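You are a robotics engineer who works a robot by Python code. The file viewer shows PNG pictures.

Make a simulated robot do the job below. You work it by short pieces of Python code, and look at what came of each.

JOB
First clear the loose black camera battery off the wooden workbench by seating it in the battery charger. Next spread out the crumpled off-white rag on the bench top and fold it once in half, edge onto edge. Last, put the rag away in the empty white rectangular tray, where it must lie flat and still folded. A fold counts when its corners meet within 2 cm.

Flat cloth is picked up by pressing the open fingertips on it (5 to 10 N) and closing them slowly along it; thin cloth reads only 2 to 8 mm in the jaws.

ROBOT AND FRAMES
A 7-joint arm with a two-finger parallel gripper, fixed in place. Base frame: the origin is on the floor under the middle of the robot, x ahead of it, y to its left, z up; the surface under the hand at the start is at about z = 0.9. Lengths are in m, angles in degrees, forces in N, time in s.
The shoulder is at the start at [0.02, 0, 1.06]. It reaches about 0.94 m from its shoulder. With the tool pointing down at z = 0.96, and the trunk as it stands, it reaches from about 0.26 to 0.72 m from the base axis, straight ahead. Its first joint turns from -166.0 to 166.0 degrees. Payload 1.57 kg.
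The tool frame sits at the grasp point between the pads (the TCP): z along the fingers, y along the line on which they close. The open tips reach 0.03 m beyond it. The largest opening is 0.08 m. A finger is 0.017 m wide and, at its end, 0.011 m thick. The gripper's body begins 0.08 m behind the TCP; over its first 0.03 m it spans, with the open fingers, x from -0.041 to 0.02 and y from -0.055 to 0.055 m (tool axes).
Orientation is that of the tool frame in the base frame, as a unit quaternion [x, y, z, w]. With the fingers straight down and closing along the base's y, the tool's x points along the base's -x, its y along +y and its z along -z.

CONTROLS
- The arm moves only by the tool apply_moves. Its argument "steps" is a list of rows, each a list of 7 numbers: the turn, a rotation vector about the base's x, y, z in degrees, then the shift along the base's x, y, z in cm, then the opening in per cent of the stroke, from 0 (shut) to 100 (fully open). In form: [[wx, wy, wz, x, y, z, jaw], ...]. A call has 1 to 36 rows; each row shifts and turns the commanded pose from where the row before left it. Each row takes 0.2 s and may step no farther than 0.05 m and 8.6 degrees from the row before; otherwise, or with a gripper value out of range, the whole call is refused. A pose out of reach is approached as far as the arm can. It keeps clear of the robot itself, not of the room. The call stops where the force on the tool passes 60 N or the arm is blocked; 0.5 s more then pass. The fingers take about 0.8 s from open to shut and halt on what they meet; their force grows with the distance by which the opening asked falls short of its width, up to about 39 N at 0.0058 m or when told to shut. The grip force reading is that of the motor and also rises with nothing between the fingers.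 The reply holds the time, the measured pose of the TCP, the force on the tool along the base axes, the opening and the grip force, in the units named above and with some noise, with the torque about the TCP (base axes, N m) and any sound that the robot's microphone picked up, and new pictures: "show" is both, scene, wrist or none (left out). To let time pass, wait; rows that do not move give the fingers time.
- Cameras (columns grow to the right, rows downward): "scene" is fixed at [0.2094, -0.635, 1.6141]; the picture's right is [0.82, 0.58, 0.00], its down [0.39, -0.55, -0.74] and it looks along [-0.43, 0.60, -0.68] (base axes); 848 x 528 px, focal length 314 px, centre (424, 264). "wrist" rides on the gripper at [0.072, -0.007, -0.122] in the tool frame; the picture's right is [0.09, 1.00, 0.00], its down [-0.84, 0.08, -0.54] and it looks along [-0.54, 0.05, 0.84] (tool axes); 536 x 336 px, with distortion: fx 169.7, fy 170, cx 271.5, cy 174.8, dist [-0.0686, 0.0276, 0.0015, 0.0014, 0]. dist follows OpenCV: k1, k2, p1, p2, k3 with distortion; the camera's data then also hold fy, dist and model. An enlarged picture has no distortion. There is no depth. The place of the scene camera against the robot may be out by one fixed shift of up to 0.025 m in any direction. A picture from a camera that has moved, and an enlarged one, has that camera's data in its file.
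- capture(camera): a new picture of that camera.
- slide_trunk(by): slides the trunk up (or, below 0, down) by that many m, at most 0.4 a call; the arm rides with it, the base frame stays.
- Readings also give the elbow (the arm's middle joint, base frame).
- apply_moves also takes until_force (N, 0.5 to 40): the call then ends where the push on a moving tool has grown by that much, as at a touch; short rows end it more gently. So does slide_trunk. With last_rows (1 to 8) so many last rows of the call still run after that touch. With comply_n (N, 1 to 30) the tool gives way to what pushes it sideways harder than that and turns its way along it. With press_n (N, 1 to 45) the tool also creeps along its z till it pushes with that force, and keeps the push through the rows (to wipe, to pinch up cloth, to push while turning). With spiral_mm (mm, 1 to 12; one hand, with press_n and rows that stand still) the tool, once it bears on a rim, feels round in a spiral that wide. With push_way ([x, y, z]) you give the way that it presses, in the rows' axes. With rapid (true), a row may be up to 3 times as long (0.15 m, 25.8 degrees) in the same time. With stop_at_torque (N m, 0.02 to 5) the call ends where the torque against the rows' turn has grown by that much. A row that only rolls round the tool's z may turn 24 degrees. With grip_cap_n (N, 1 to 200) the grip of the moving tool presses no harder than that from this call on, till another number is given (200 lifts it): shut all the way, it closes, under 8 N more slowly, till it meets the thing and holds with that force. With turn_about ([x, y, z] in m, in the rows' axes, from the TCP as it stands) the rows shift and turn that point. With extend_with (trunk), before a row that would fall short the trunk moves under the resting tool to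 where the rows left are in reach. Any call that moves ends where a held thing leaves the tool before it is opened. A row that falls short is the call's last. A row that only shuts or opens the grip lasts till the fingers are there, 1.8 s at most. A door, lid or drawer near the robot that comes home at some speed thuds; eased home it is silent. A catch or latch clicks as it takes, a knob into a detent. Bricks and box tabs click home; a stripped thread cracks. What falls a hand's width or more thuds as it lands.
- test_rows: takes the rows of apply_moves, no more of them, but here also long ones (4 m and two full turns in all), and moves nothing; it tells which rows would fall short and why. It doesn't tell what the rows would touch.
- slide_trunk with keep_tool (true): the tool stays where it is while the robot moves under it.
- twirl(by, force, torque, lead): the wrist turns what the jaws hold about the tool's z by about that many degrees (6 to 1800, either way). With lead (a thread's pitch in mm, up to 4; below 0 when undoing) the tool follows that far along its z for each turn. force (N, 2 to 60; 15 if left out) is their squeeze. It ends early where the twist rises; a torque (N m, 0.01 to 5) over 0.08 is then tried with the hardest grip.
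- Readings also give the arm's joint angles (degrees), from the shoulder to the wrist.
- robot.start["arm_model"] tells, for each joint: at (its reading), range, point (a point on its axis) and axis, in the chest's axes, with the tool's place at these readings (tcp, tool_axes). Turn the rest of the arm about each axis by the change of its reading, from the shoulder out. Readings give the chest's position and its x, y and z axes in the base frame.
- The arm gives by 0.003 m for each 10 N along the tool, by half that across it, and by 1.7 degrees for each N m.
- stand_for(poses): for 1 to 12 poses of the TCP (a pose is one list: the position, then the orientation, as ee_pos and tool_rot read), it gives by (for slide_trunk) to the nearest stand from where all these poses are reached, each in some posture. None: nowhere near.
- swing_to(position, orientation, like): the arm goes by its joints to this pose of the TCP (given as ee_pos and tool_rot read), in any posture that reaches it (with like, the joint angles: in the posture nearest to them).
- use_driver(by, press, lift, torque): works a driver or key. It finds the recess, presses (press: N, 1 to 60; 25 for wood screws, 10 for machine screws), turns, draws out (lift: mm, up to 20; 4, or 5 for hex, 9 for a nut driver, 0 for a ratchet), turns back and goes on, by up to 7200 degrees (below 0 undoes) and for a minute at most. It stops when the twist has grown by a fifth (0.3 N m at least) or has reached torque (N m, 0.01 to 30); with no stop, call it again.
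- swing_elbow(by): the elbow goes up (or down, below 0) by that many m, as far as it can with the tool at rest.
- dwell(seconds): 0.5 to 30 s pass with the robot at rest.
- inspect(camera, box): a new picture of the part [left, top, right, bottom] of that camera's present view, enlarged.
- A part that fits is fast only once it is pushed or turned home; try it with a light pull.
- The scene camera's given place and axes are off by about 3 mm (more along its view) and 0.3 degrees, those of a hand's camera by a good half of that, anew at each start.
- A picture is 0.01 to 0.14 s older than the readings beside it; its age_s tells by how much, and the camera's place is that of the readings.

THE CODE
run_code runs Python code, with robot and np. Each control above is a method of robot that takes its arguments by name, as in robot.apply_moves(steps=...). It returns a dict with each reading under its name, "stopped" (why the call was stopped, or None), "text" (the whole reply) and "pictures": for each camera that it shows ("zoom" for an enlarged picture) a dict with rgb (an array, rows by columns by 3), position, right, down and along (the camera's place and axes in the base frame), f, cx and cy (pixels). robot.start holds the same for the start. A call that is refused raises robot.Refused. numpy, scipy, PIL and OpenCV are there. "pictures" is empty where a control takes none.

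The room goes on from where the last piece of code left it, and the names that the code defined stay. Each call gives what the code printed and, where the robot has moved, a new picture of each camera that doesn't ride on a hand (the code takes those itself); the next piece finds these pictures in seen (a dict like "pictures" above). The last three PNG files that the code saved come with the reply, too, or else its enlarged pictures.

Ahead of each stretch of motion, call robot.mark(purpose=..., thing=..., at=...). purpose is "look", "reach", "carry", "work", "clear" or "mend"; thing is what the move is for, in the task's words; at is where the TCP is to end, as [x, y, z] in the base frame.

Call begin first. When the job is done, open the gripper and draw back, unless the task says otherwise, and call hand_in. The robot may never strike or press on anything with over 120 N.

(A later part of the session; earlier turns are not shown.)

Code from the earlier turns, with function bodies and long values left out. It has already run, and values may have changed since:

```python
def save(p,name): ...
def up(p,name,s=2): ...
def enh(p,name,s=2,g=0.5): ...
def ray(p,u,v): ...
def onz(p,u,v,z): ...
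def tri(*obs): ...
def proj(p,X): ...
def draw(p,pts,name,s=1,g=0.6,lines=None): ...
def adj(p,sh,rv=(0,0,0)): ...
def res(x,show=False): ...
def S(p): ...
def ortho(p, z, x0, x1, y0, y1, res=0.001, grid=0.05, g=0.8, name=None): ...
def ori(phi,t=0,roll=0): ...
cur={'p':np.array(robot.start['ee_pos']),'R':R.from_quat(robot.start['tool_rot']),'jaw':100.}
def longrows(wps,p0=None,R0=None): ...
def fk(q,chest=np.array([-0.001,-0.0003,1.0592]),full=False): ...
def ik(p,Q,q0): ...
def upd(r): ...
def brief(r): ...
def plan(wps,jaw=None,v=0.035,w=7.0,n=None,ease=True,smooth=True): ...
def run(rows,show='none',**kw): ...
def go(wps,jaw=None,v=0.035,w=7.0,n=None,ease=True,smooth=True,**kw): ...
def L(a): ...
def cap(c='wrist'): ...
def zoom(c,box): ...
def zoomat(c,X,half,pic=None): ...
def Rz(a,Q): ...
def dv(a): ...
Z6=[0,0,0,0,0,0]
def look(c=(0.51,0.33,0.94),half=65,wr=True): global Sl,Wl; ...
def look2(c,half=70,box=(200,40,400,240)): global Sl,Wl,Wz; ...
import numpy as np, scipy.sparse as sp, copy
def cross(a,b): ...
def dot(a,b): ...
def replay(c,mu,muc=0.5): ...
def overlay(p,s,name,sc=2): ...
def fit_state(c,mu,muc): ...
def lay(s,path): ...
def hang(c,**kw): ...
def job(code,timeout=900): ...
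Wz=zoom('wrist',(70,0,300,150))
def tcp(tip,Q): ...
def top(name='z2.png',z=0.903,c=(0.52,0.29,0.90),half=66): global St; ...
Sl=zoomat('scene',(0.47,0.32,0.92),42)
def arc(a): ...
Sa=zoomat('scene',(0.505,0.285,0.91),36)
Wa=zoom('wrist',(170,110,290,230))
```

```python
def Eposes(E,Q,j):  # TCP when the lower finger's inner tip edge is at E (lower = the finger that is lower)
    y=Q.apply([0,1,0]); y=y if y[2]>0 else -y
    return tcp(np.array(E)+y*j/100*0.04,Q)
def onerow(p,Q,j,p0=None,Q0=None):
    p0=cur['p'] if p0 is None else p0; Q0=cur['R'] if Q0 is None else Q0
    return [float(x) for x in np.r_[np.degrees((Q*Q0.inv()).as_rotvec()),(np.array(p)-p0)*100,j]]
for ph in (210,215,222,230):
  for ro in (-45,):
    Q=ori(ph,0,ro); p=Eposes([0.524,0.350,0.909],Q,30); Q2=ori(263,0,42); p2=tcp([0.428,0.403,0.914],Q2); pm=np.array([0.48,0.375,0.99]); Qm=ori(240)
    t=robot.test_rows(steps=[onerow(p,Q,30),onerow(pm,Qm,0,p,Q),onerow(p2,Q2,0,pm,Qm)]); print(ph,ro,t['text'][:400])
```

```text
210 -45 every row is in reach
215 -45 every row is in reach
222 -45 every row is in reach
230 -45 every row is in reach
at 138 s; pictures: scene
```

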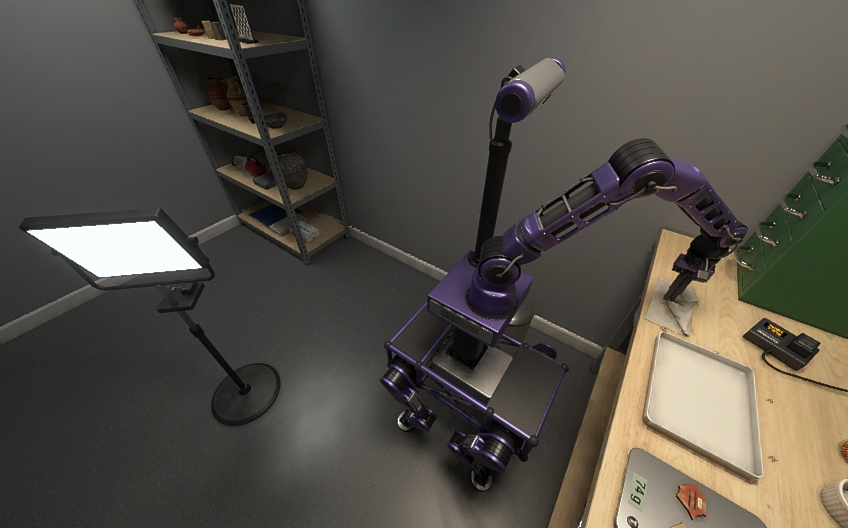

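```python
robot.mark(purpose='clear',thing='off-white rag',at=[0.452,0.300,0.975])
r=run([Z6+[12],Z6+[22],[0,0,0,0,0,0.2,22]])
Qa=ori(220,0,-45); pa=Eposes([0.541,0.332,0.916],Qa,30); print(L(pa))
robot.mark(purpose='reach',thing='off-white rag',at=L(pa))
r=go([([0.455,0.301,0.978],ori(266,0,-2)),([0.505,0.312,0.992],ori(245,0,-22)),([0.544,0.322,0.975],ori(226,0,-40)),(pa,Qa)],jaw=30,v=0.03,w=7)
look2((0.50,0.31,0.91),50,(200,70,360,170)); top()
```

```text
t 139.2 p [0.4516, 0.2992, 0.9488] F [-0.4, -0.2, 0.0] T [0.03, 0.02, 0.02] open 0.0175 grip 0.1 q [-22.2, 32.7, 17.2, 94.1, -11.2, 54.8, -44.7] STOP None
    joints allow a turn about the tool's z of: [270.0, -160.0]
[0.5492, 0.3222, 0.9457]
t 142.3 p [0.5486, 0.3231, 0.9431] F [0.3, -0.2, 0.2] T [0.0, -0.02, 0.01] open 0.0238 grip 0.1 q [-7.8, 60.7, 21.7, 55.5, 23.8, 82.3, -25.2] STOP None
    joints allow a turn about the tool's z of: [210.0, -170.0]
at 142 s; pictures: scene, z1.png, z0.png, z2.png
```

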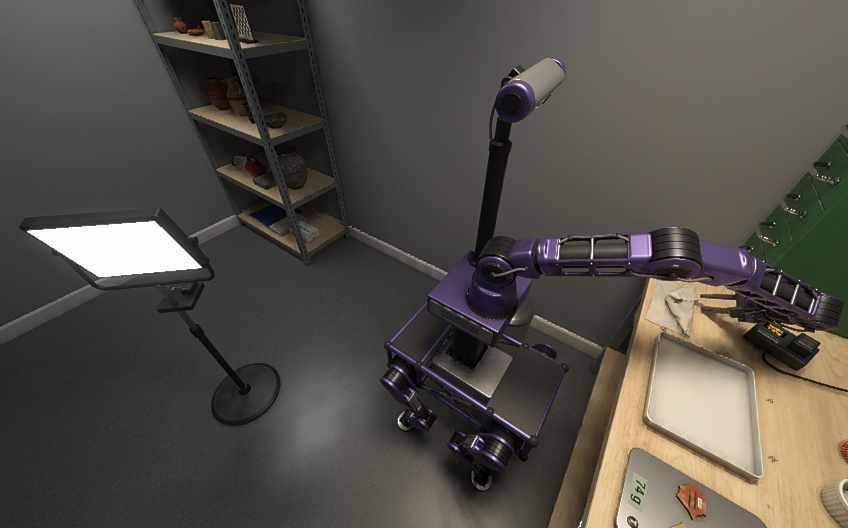

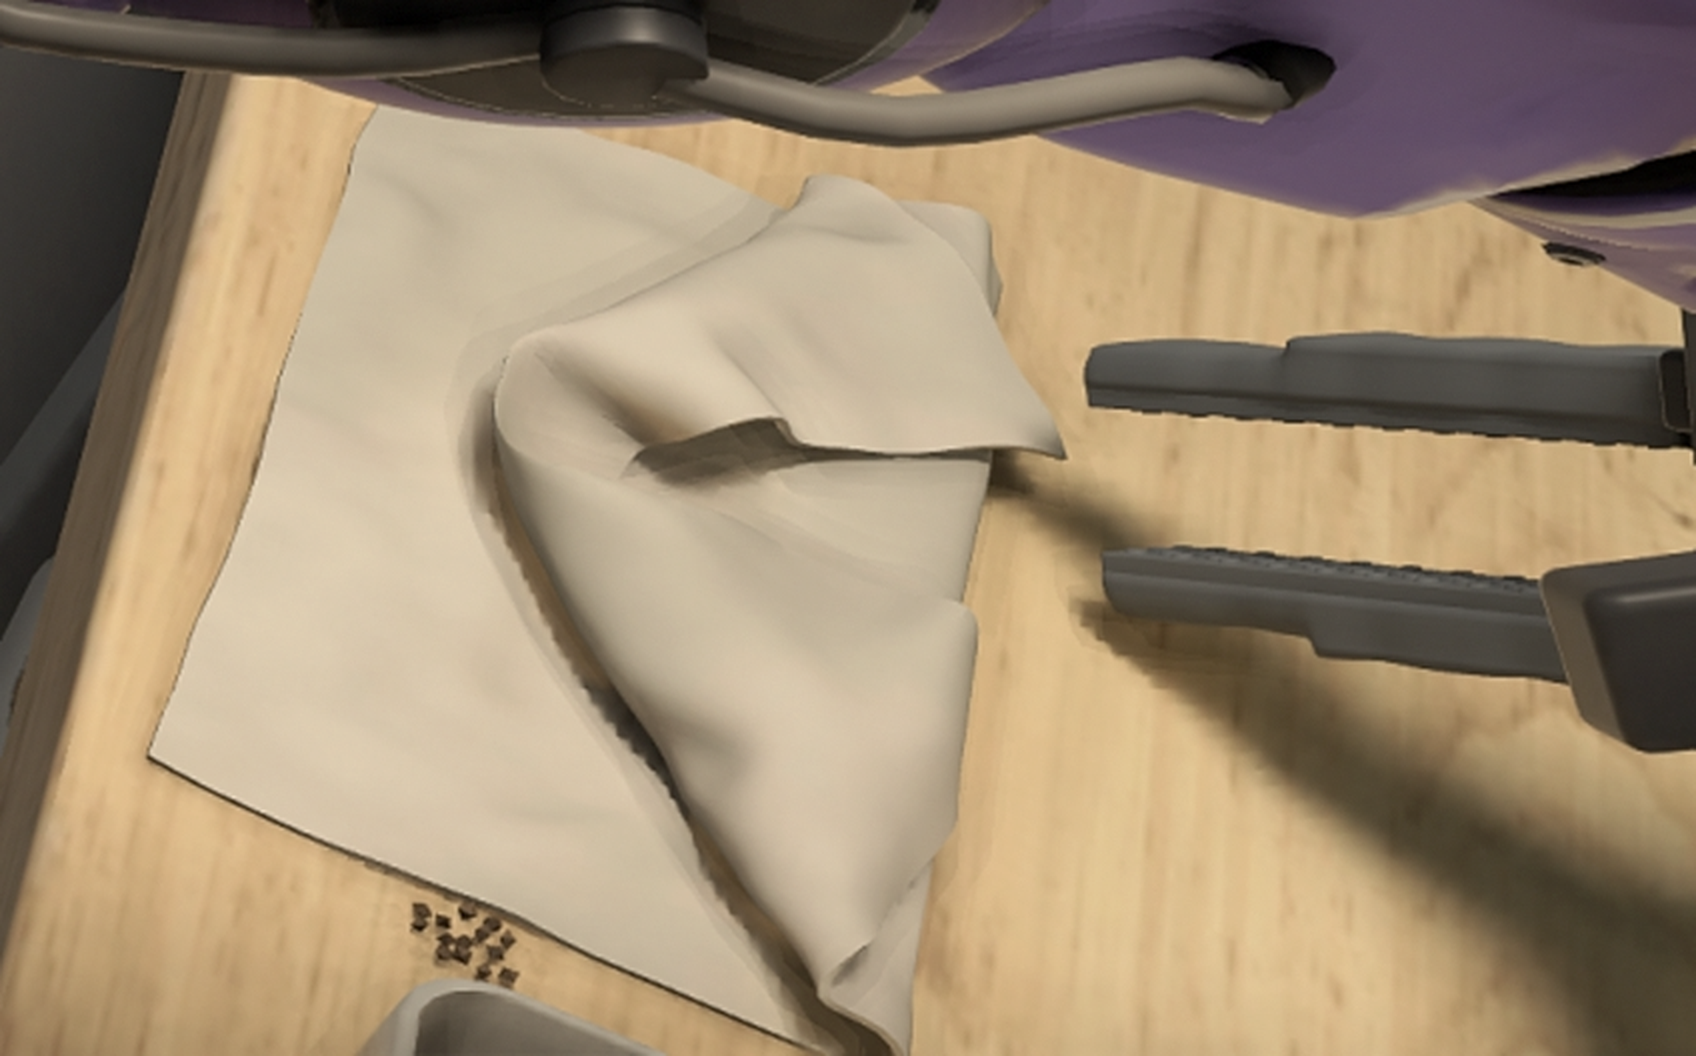

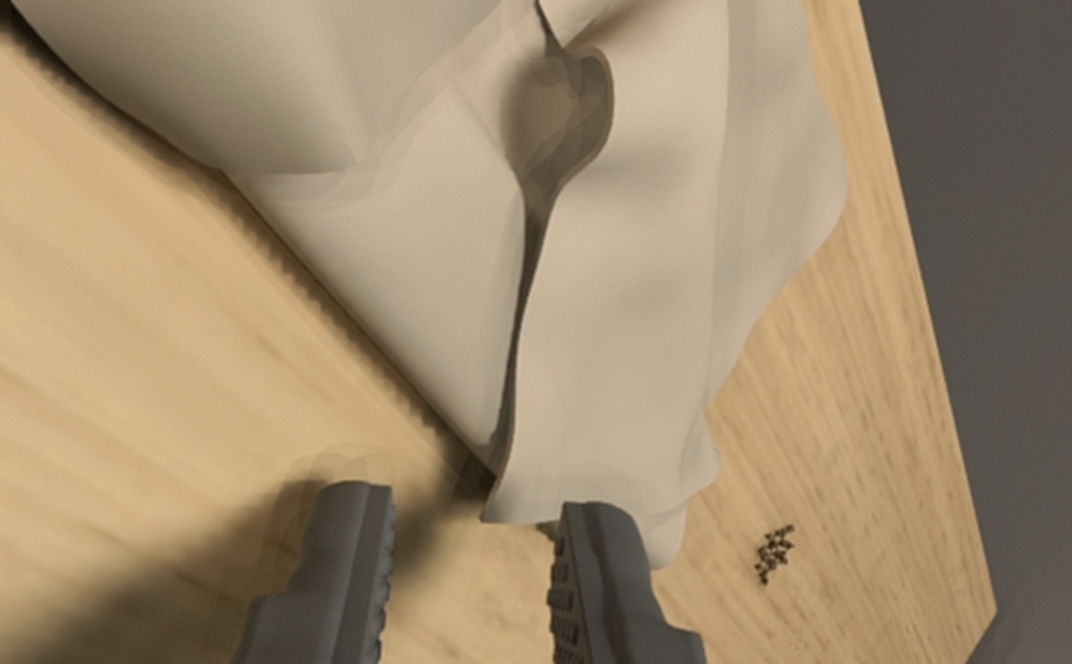

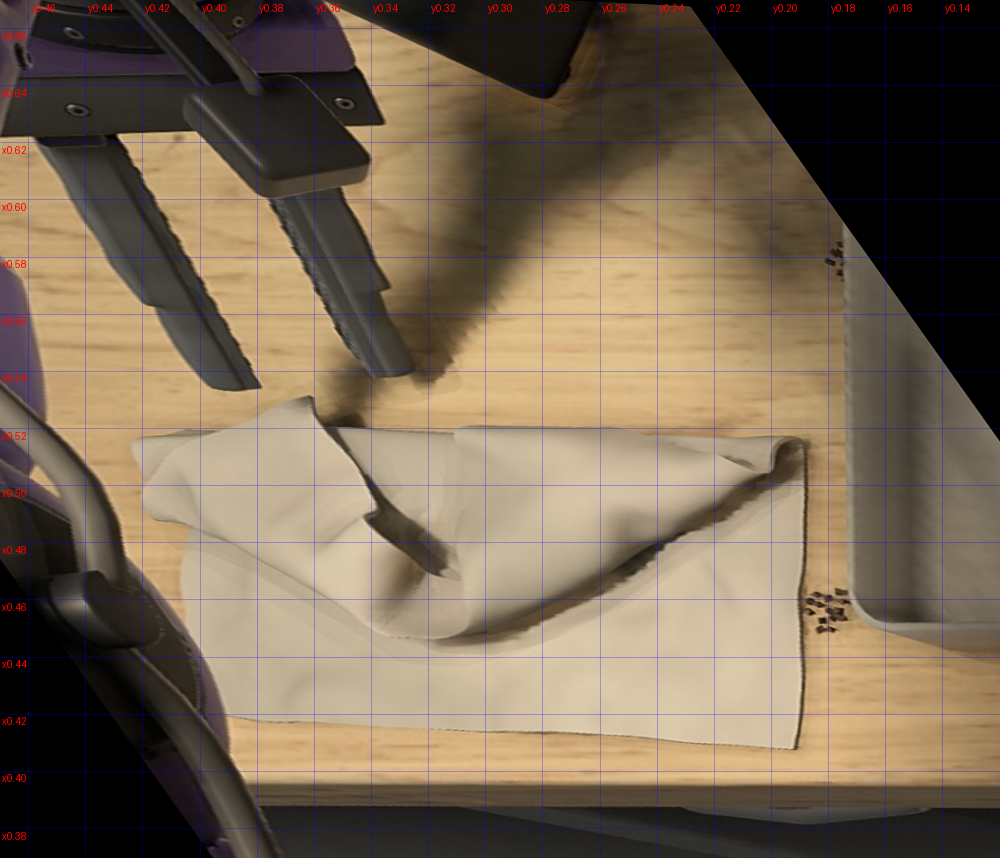

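```python
def T2(a,b,nm=''):
    X,e=tri((Sl,a[0]/2,a[1]/2),(Wz,b[0]/2,b[1]/2)); print(nm,L(X),e[0],'tool',L(cur['R'].inv().apply(X-cur['p']))); return X
C3=T2((1066,458),(480,520),'C3'); T2((1104,556),(392,487),'lowE'); T2((1090,405),(563,502),'upE'); T2((990,450),(515,440),'edge@fold'); T2((975,612),(355,168),'C4a')
print(L(cur['p']+cur['R'].apply([0.0085,-0.012,0.03])),L(cur['p']+cur['R'].apply([0.0085,0.012,0.03])))
Wb=zoom('wrist',(150,50,290,137)); enh(Wb,'z0.png',2,0.9)
```

```text
C3 [0.5276, 0.348, 0.9122] [ 0.0001 -0.0003 -0.0004] tool [0.0003, 0.0011, 0.0449]
lowE [0.533, 0.3225, 0.9149] [ 0.     -0.0001 -0.0001] tool [0.0125, -0.0133, 0.0266]
upE [0.5215, 0.3373, 0.9322] [-0.     -0.0003 -0.0004] tool [0.0118, 0.0123, 0.0277]
edge@fold [0.5153, 0.3392, 0.9157] [-0.      0.0002  0.0003] tool [0.0154, 0.0044, 0.0432]
C4a [0.5107, 0.2799, 0.9265] [ 0.     -0.     -0.0001] tool [0.0568, -0.018, 0.0053]
[0.534, 0.3275, 0.9134] [0.5231, 0.3405, 0.9304]
at 142 s; pictures: z0.png
```

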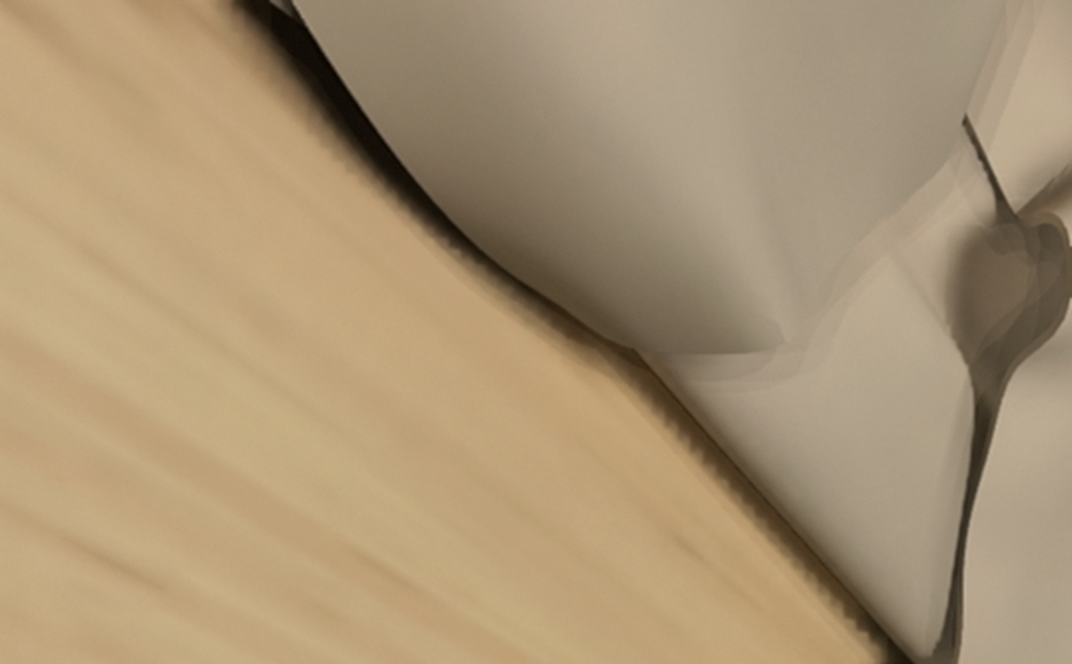

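```python
def Enow():
    y=cur['R'].apply([0,1,0]); y=y if y[2]>0 else -y
    return cur['p']+cur['R'].apply([0,0,0.03])-y*cur['last']['opening']/2
tipC=np.array([0.528,0.3495,0])
E1=tipC+dv(130)*0.005+dv(220)*(-0.0005)+[0,0,0.908]; E0=E1-dv(130)*0.012+[0,0,0.0004]
robot.mark(purpose='reach',thing='off-white rag',at=L(Eposes(E1,Qa,30)))
r=go([(Eposes(E0,Qa,30),Qa),(Eposes(E1,Qa,30),Qa)],jaw=30,v=0.007,until_force=4)
print(L(Enow()),L(E1))
look2((0.52,0.345,0.91),26,(215,100,325,169))
```

```text
t 143.8 p [0.531, 0.3426, 0.9375] F [0.6, 0.2, 0.1] T [0.0, 0.0, -0.02] open 0.0238 grip 0.1 q [-9.2, 59.6, 22.1, 58.9, 24.2, 79.3, -24.3] STOP None
    joints allow a turn about the tool's z of: [210.0, -180.0]
[0.5227, 0.3524, 0.9079] [0.5252, 0.3537, 0.908]
at 144 s; pictures: scene, z1.png, z0.png
```

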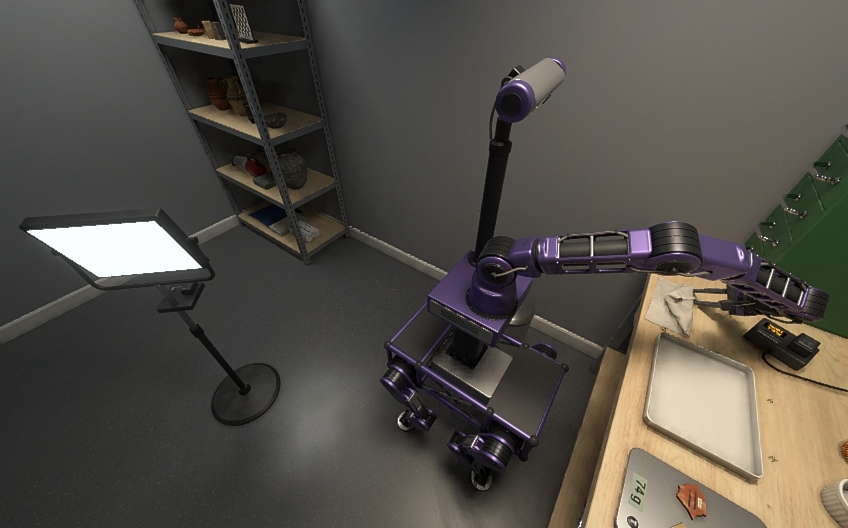

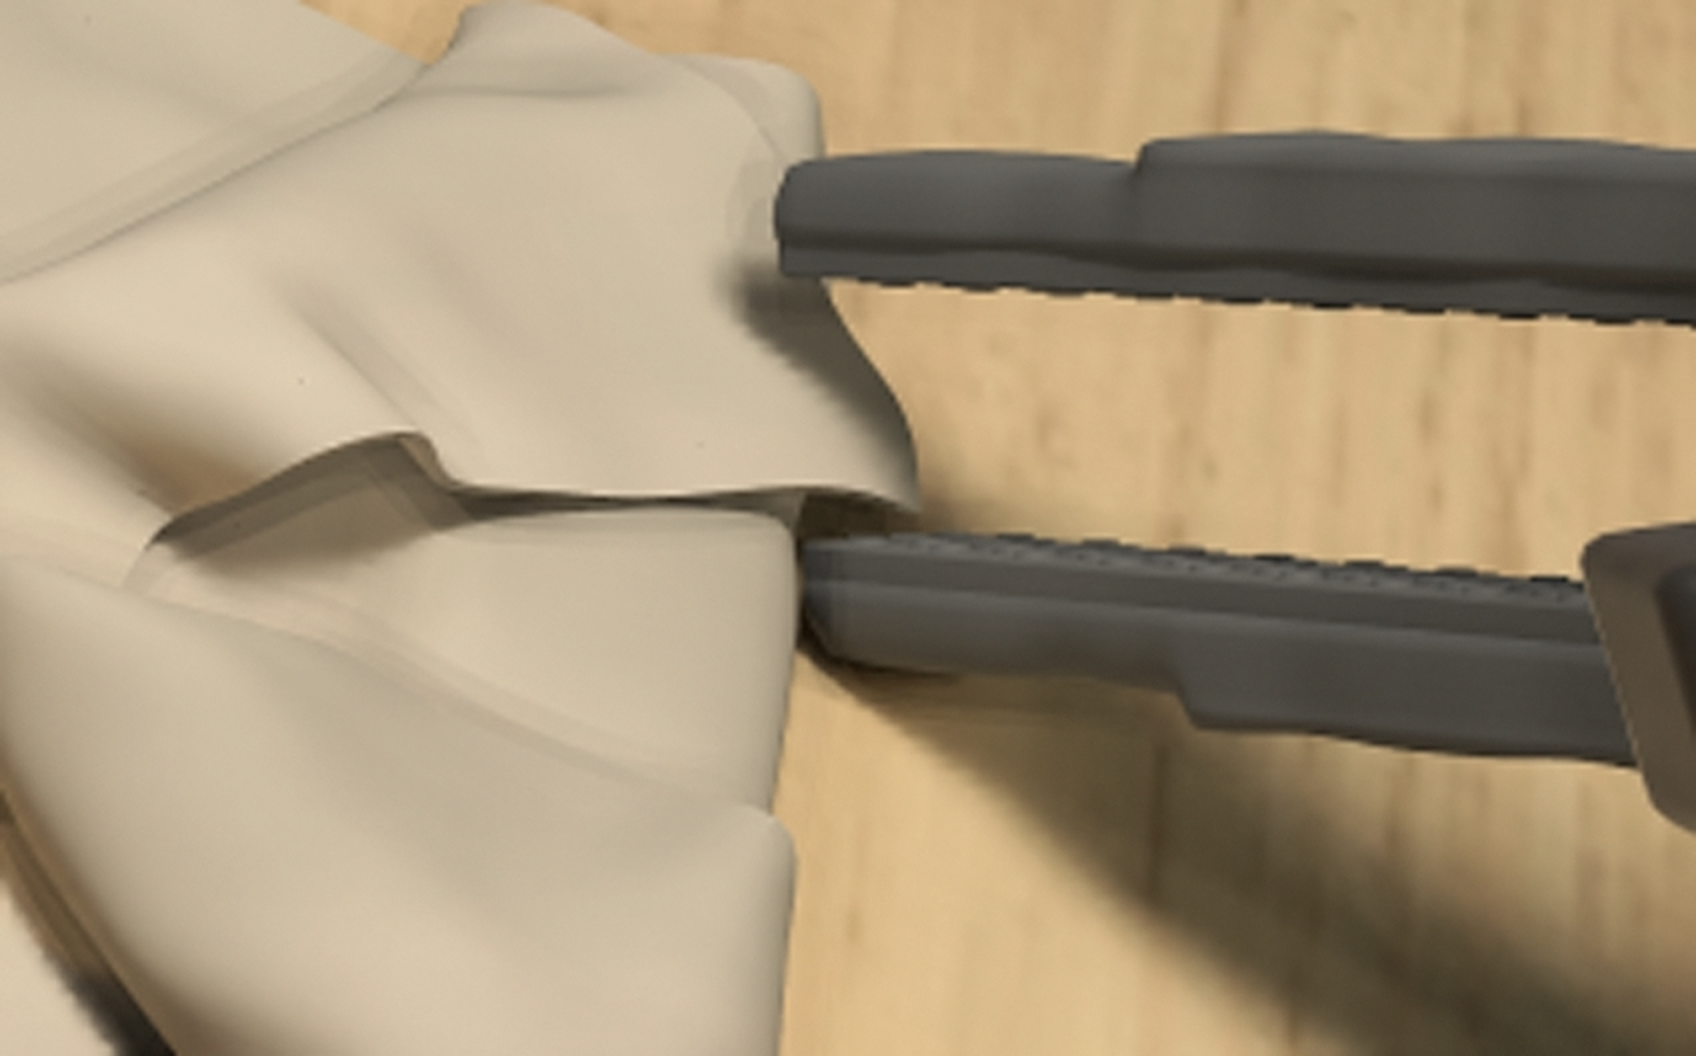

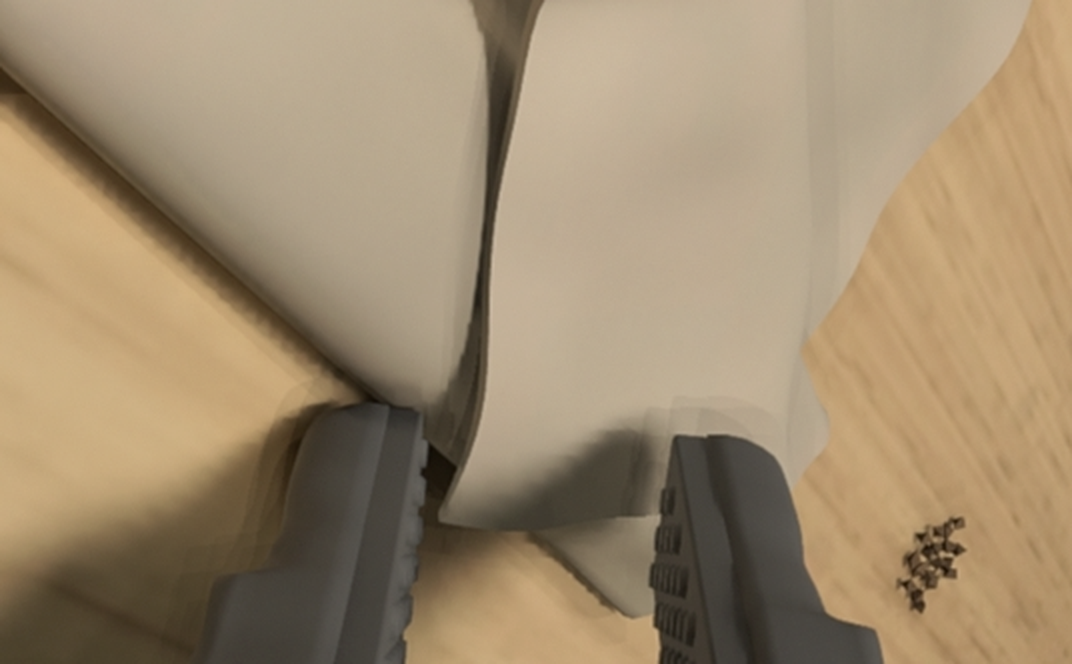

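```python
yt=Qa.apply([0,1,0]); f=dv(130)
rows=[[0,0,0,*(f*0.08+[0,0,0.35]),30],[0,0,0,*(f*0.15+[0,0,0.35]),27]]+[[0,0,0,*(-yt*0.2),j] for j in (20,13,6,0)]+[Z6+[0]]
rows=[[float(x) for x in r] for r in rows]
r=run(rows); print(L(Enow()))
look2((0.52,0.345,0.91),26,(215,100,325,169))
```

```text
t 145.6 p [0.5331, 0.3419, 0.9407] F [0.0, 0.0, 0.0] T [0.0, 0.01, 0.01] open 0.0 grip 30.5 q [-9.1, 59.8, 22.1, 58.2, 24.1, 79.9, -24.3] STOP None
    joints allow a turn about the tool's z of: [210.0, -180.0]
[0.5195, 0.3581, 0.9195]
at 146 s; pictures: scene, z1.png, z0.png
```

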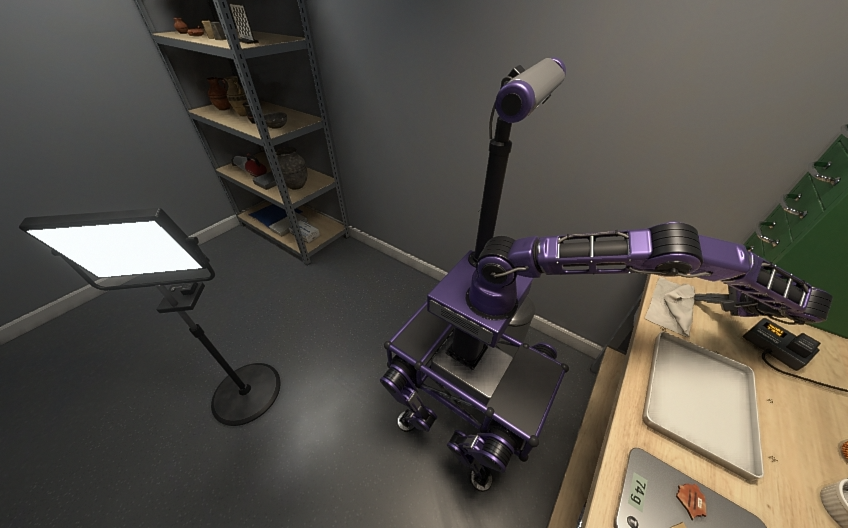

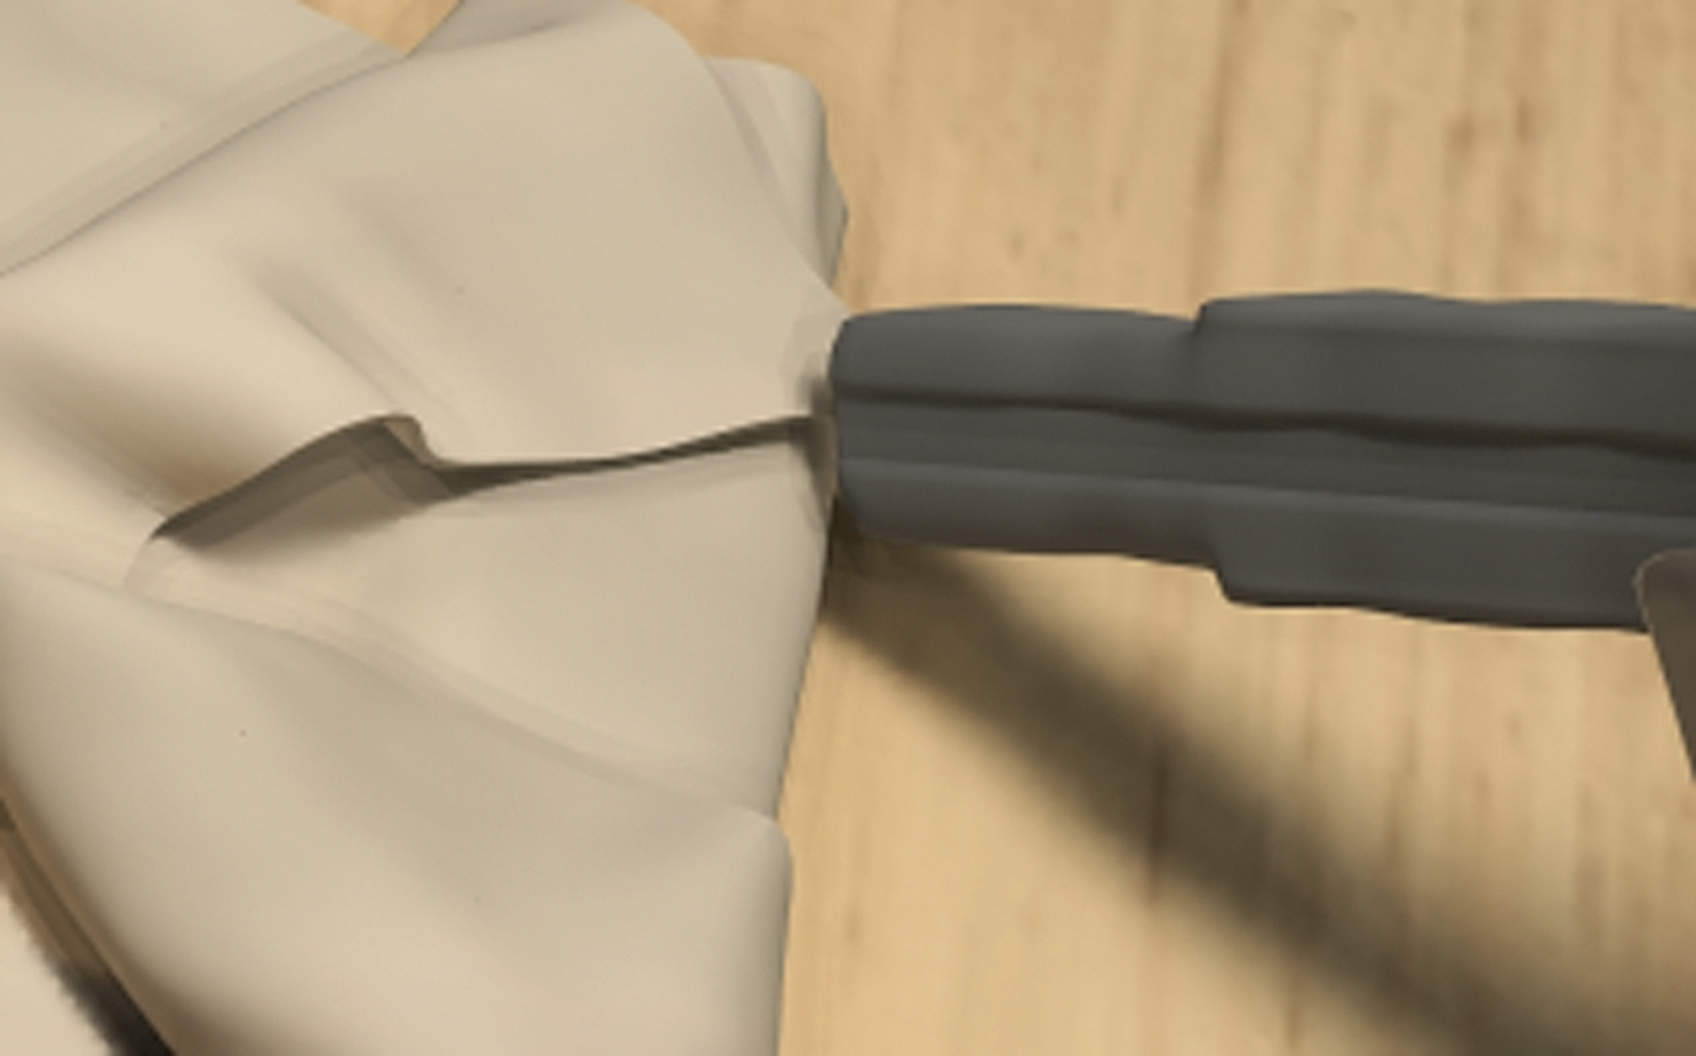

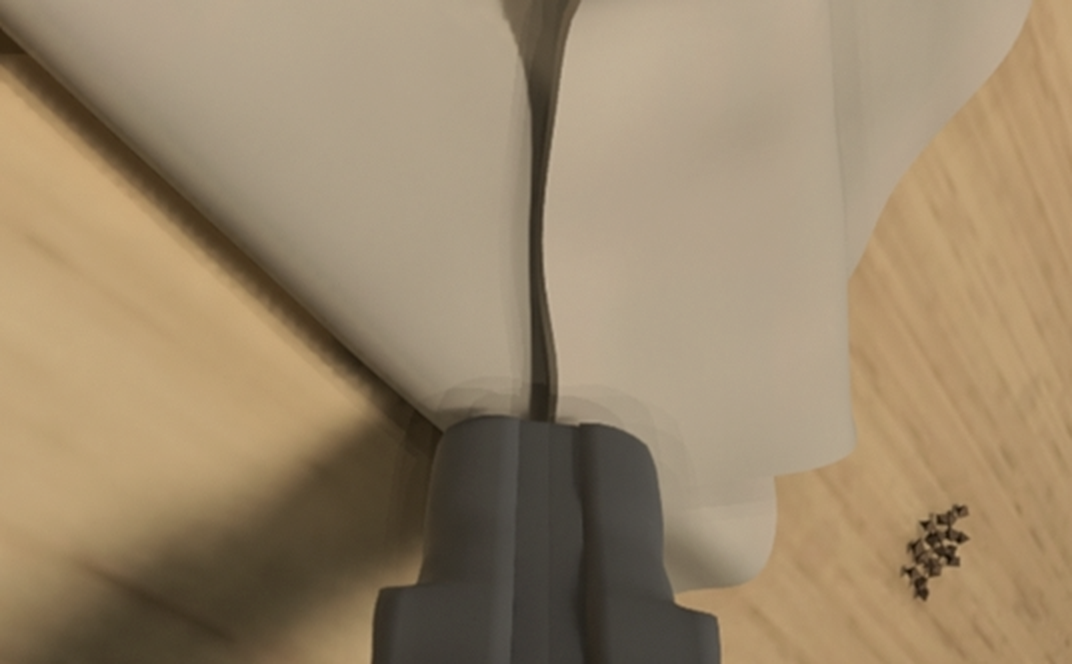

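```python
def pagearc(E0,E1,H,ph0,ph1,r0,r1,n=8,side=0):
    E0=np.array(E0);E1=np.array(E1);w=[]
    for i in range(1,n+1):
        s=i/n;a=np.pi*s;u=0.5*s+0.5*(1-np.cos(a))/2;E=E0+(E1-E0)*u;E[2]+=H*np.sin(a)
        Q=ori(ph0+(ph1-ph0)*s,0,r0+(r1-r0)*s);w.append((tcp(E,Q),Q))
    return w
w=pagearc(Enow(),[0.429,0.404,0.917],0.04,220,262,-45,40)
rows=plan(w,jaw=0,v=0.02,w=7); print(len(rows),robot.test_rows(steps=rows)['text'])
robot.mark(purpose='work',thing='off-white rag',at=L(w[-1][0]))
r=run(rows); print(L(Enow()))
look2((0.48,0.30,0.91),52,(120,20,400,195)); top()
```

```text
17 every row is in reach
t 149.5 p [0.4102, 0.4056, 0.9385] F [-0.1, 0.1, -1.2] T [0.0, -0.02, -0.02] open 0.0 grip 29.8 q [-66.9, 33.5, -9.0, 103.7, -54.2, 40.3, 19.4] STOP None
    joints allow a turn about the tool's z of: [210.0, -200.0]
[0.4292, 0.4029, 0.9155]
at 149 s; pictures: scene, z1.png, z0.png, z2.png
```

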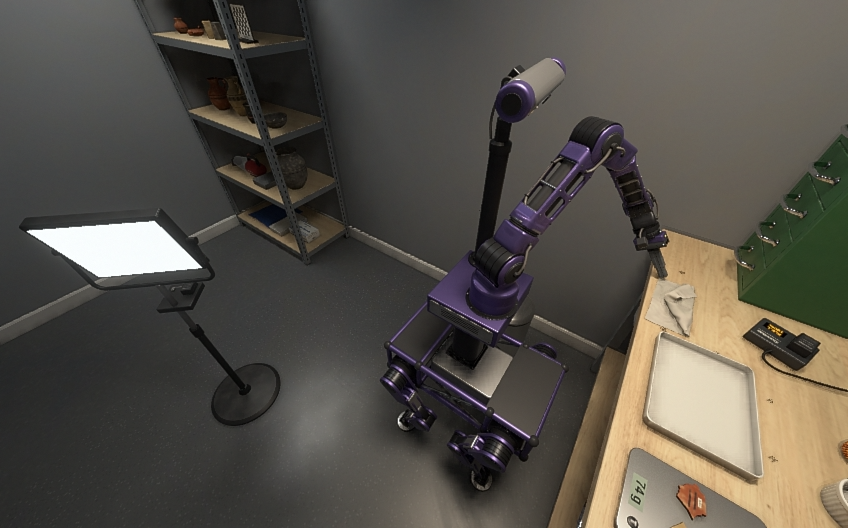

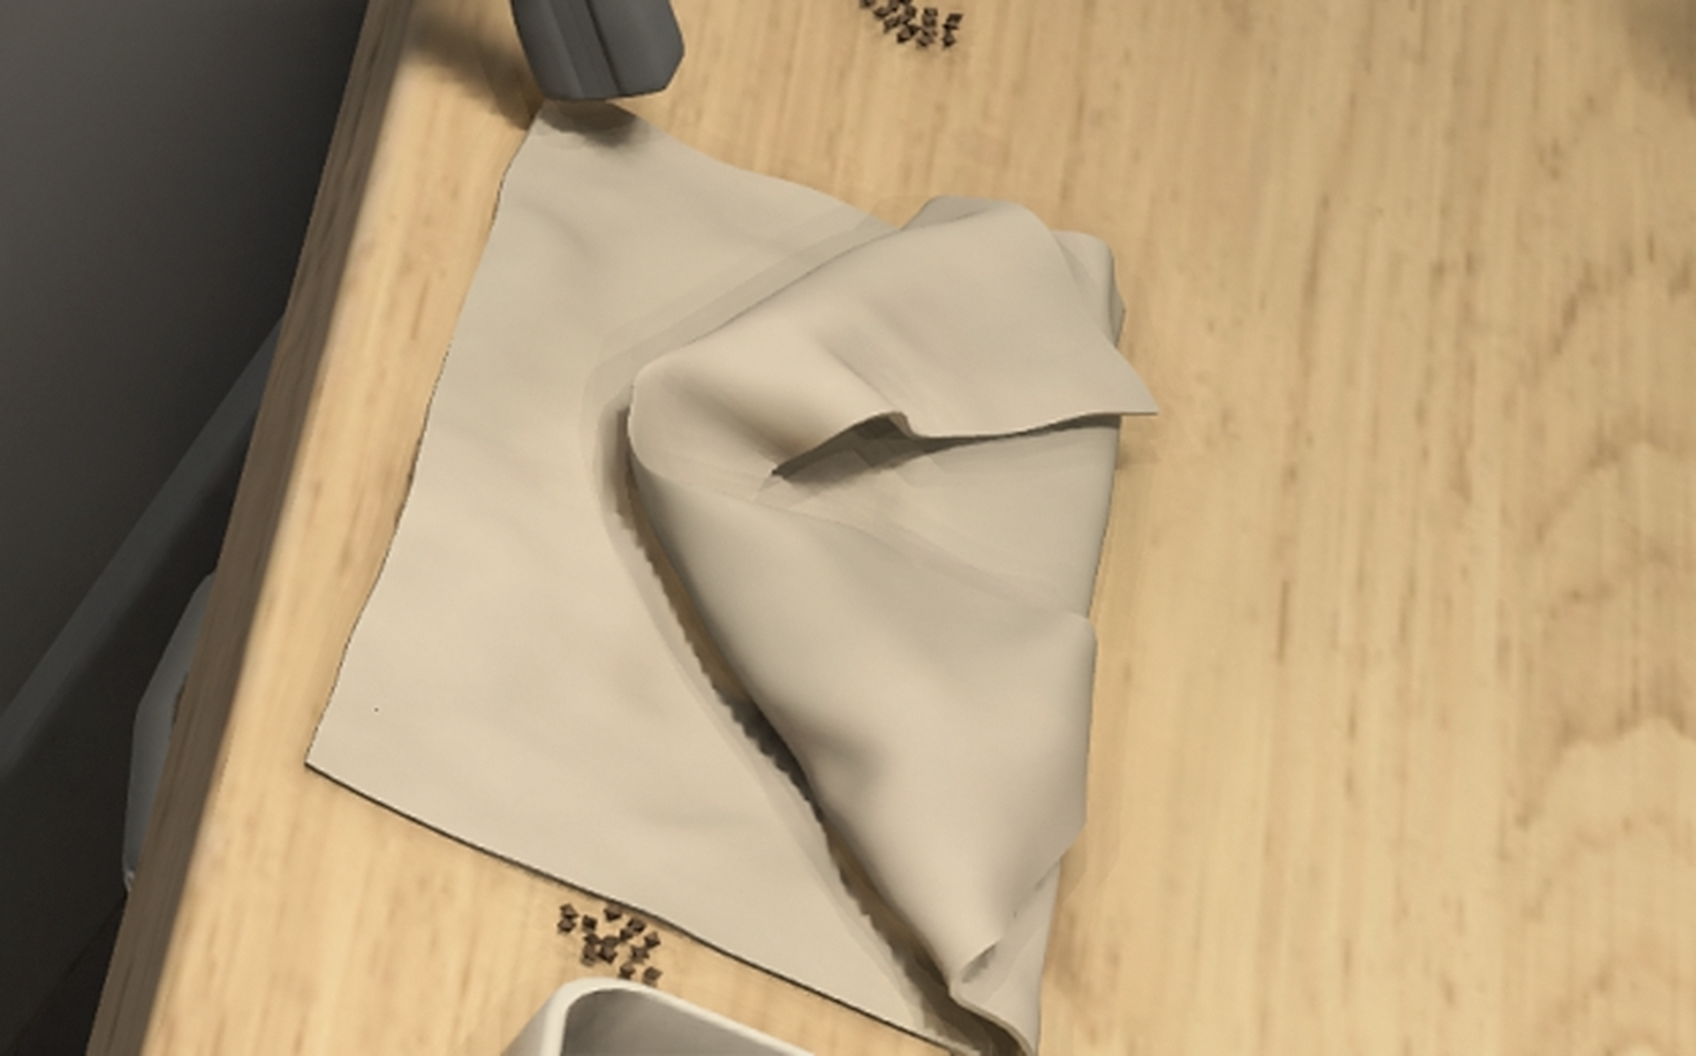

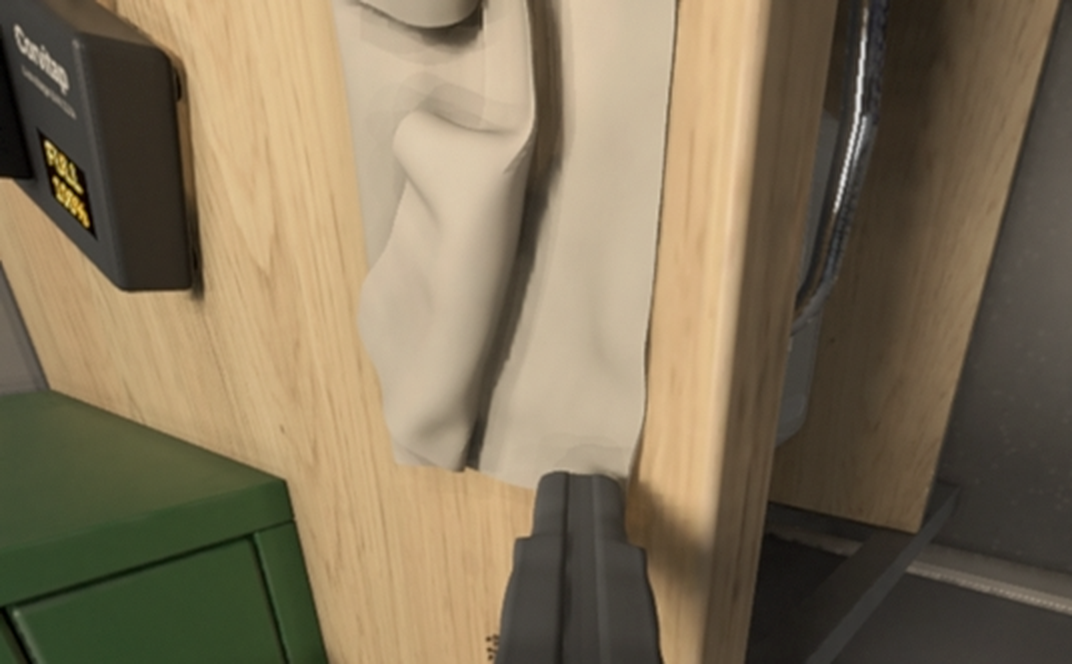

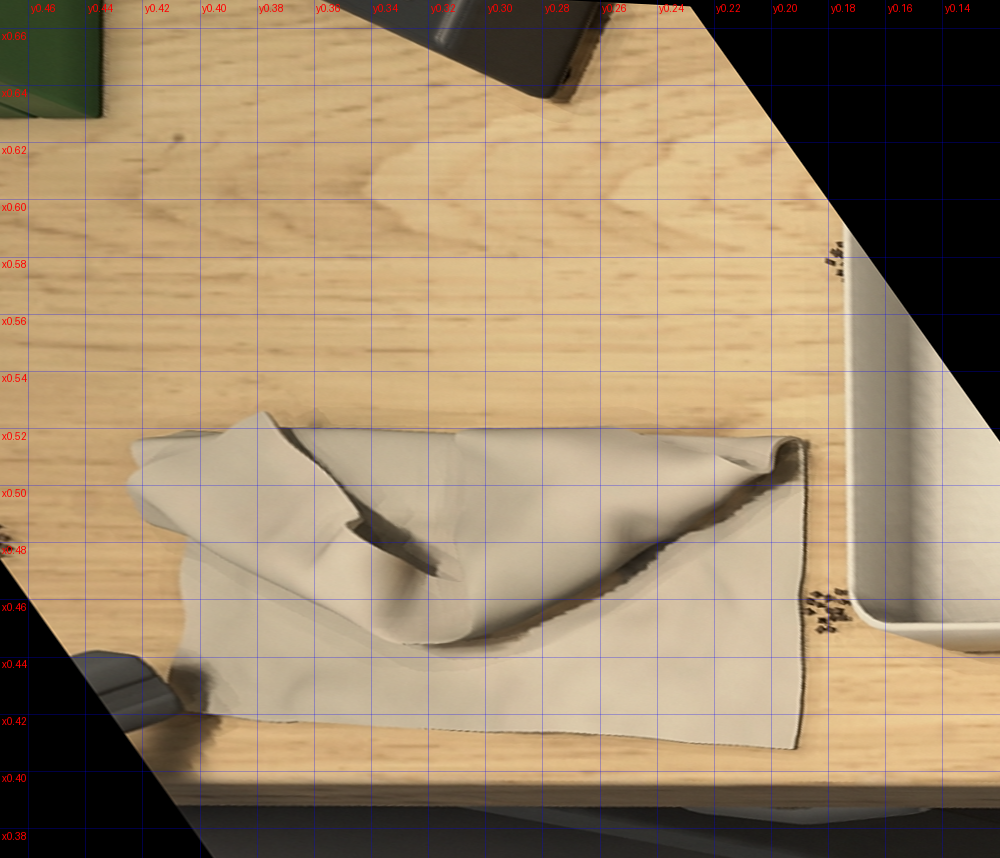

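```python
for z in (0.915,0.92,0.925): print(L(onz(Sl,1157/2,411/2,z)))
Qb=ori(248); ph=np.array([0.506,0.358,0.967])
robot.mark(purpose='mend',thing='off-white rag',at=L(ph))
r=go([([0.425,0.400,0.963],ori(259,0,32)),([0.475,0.375,0.976],ori(252,0,12)),(ph,Qb)],jaw=48,v=0.03,w=7)
look2((0.505,0.35,0.915),30,(195,75,355,175))
```

```text
[0.521, 0.3609, 0.915]
[0.5188, 0.3539, 0.92]
[0.5166, 0.3469, 0.925]
t 151.5 p [0.5052, 0.3568, 0.9663] F [0.7, -0.2, -0.1] T [0.01, -0.02, 0.0] open 0.0382 grip 0.2 q [-30.0, 42.8, 11.0, 71.6, -8.3, 66.3, -26.6] STOP None
    joints allow a turn about the tool's z of: [230.0, -170.0]
at 151 s; pictures: scene, z1.png, z0.png
```

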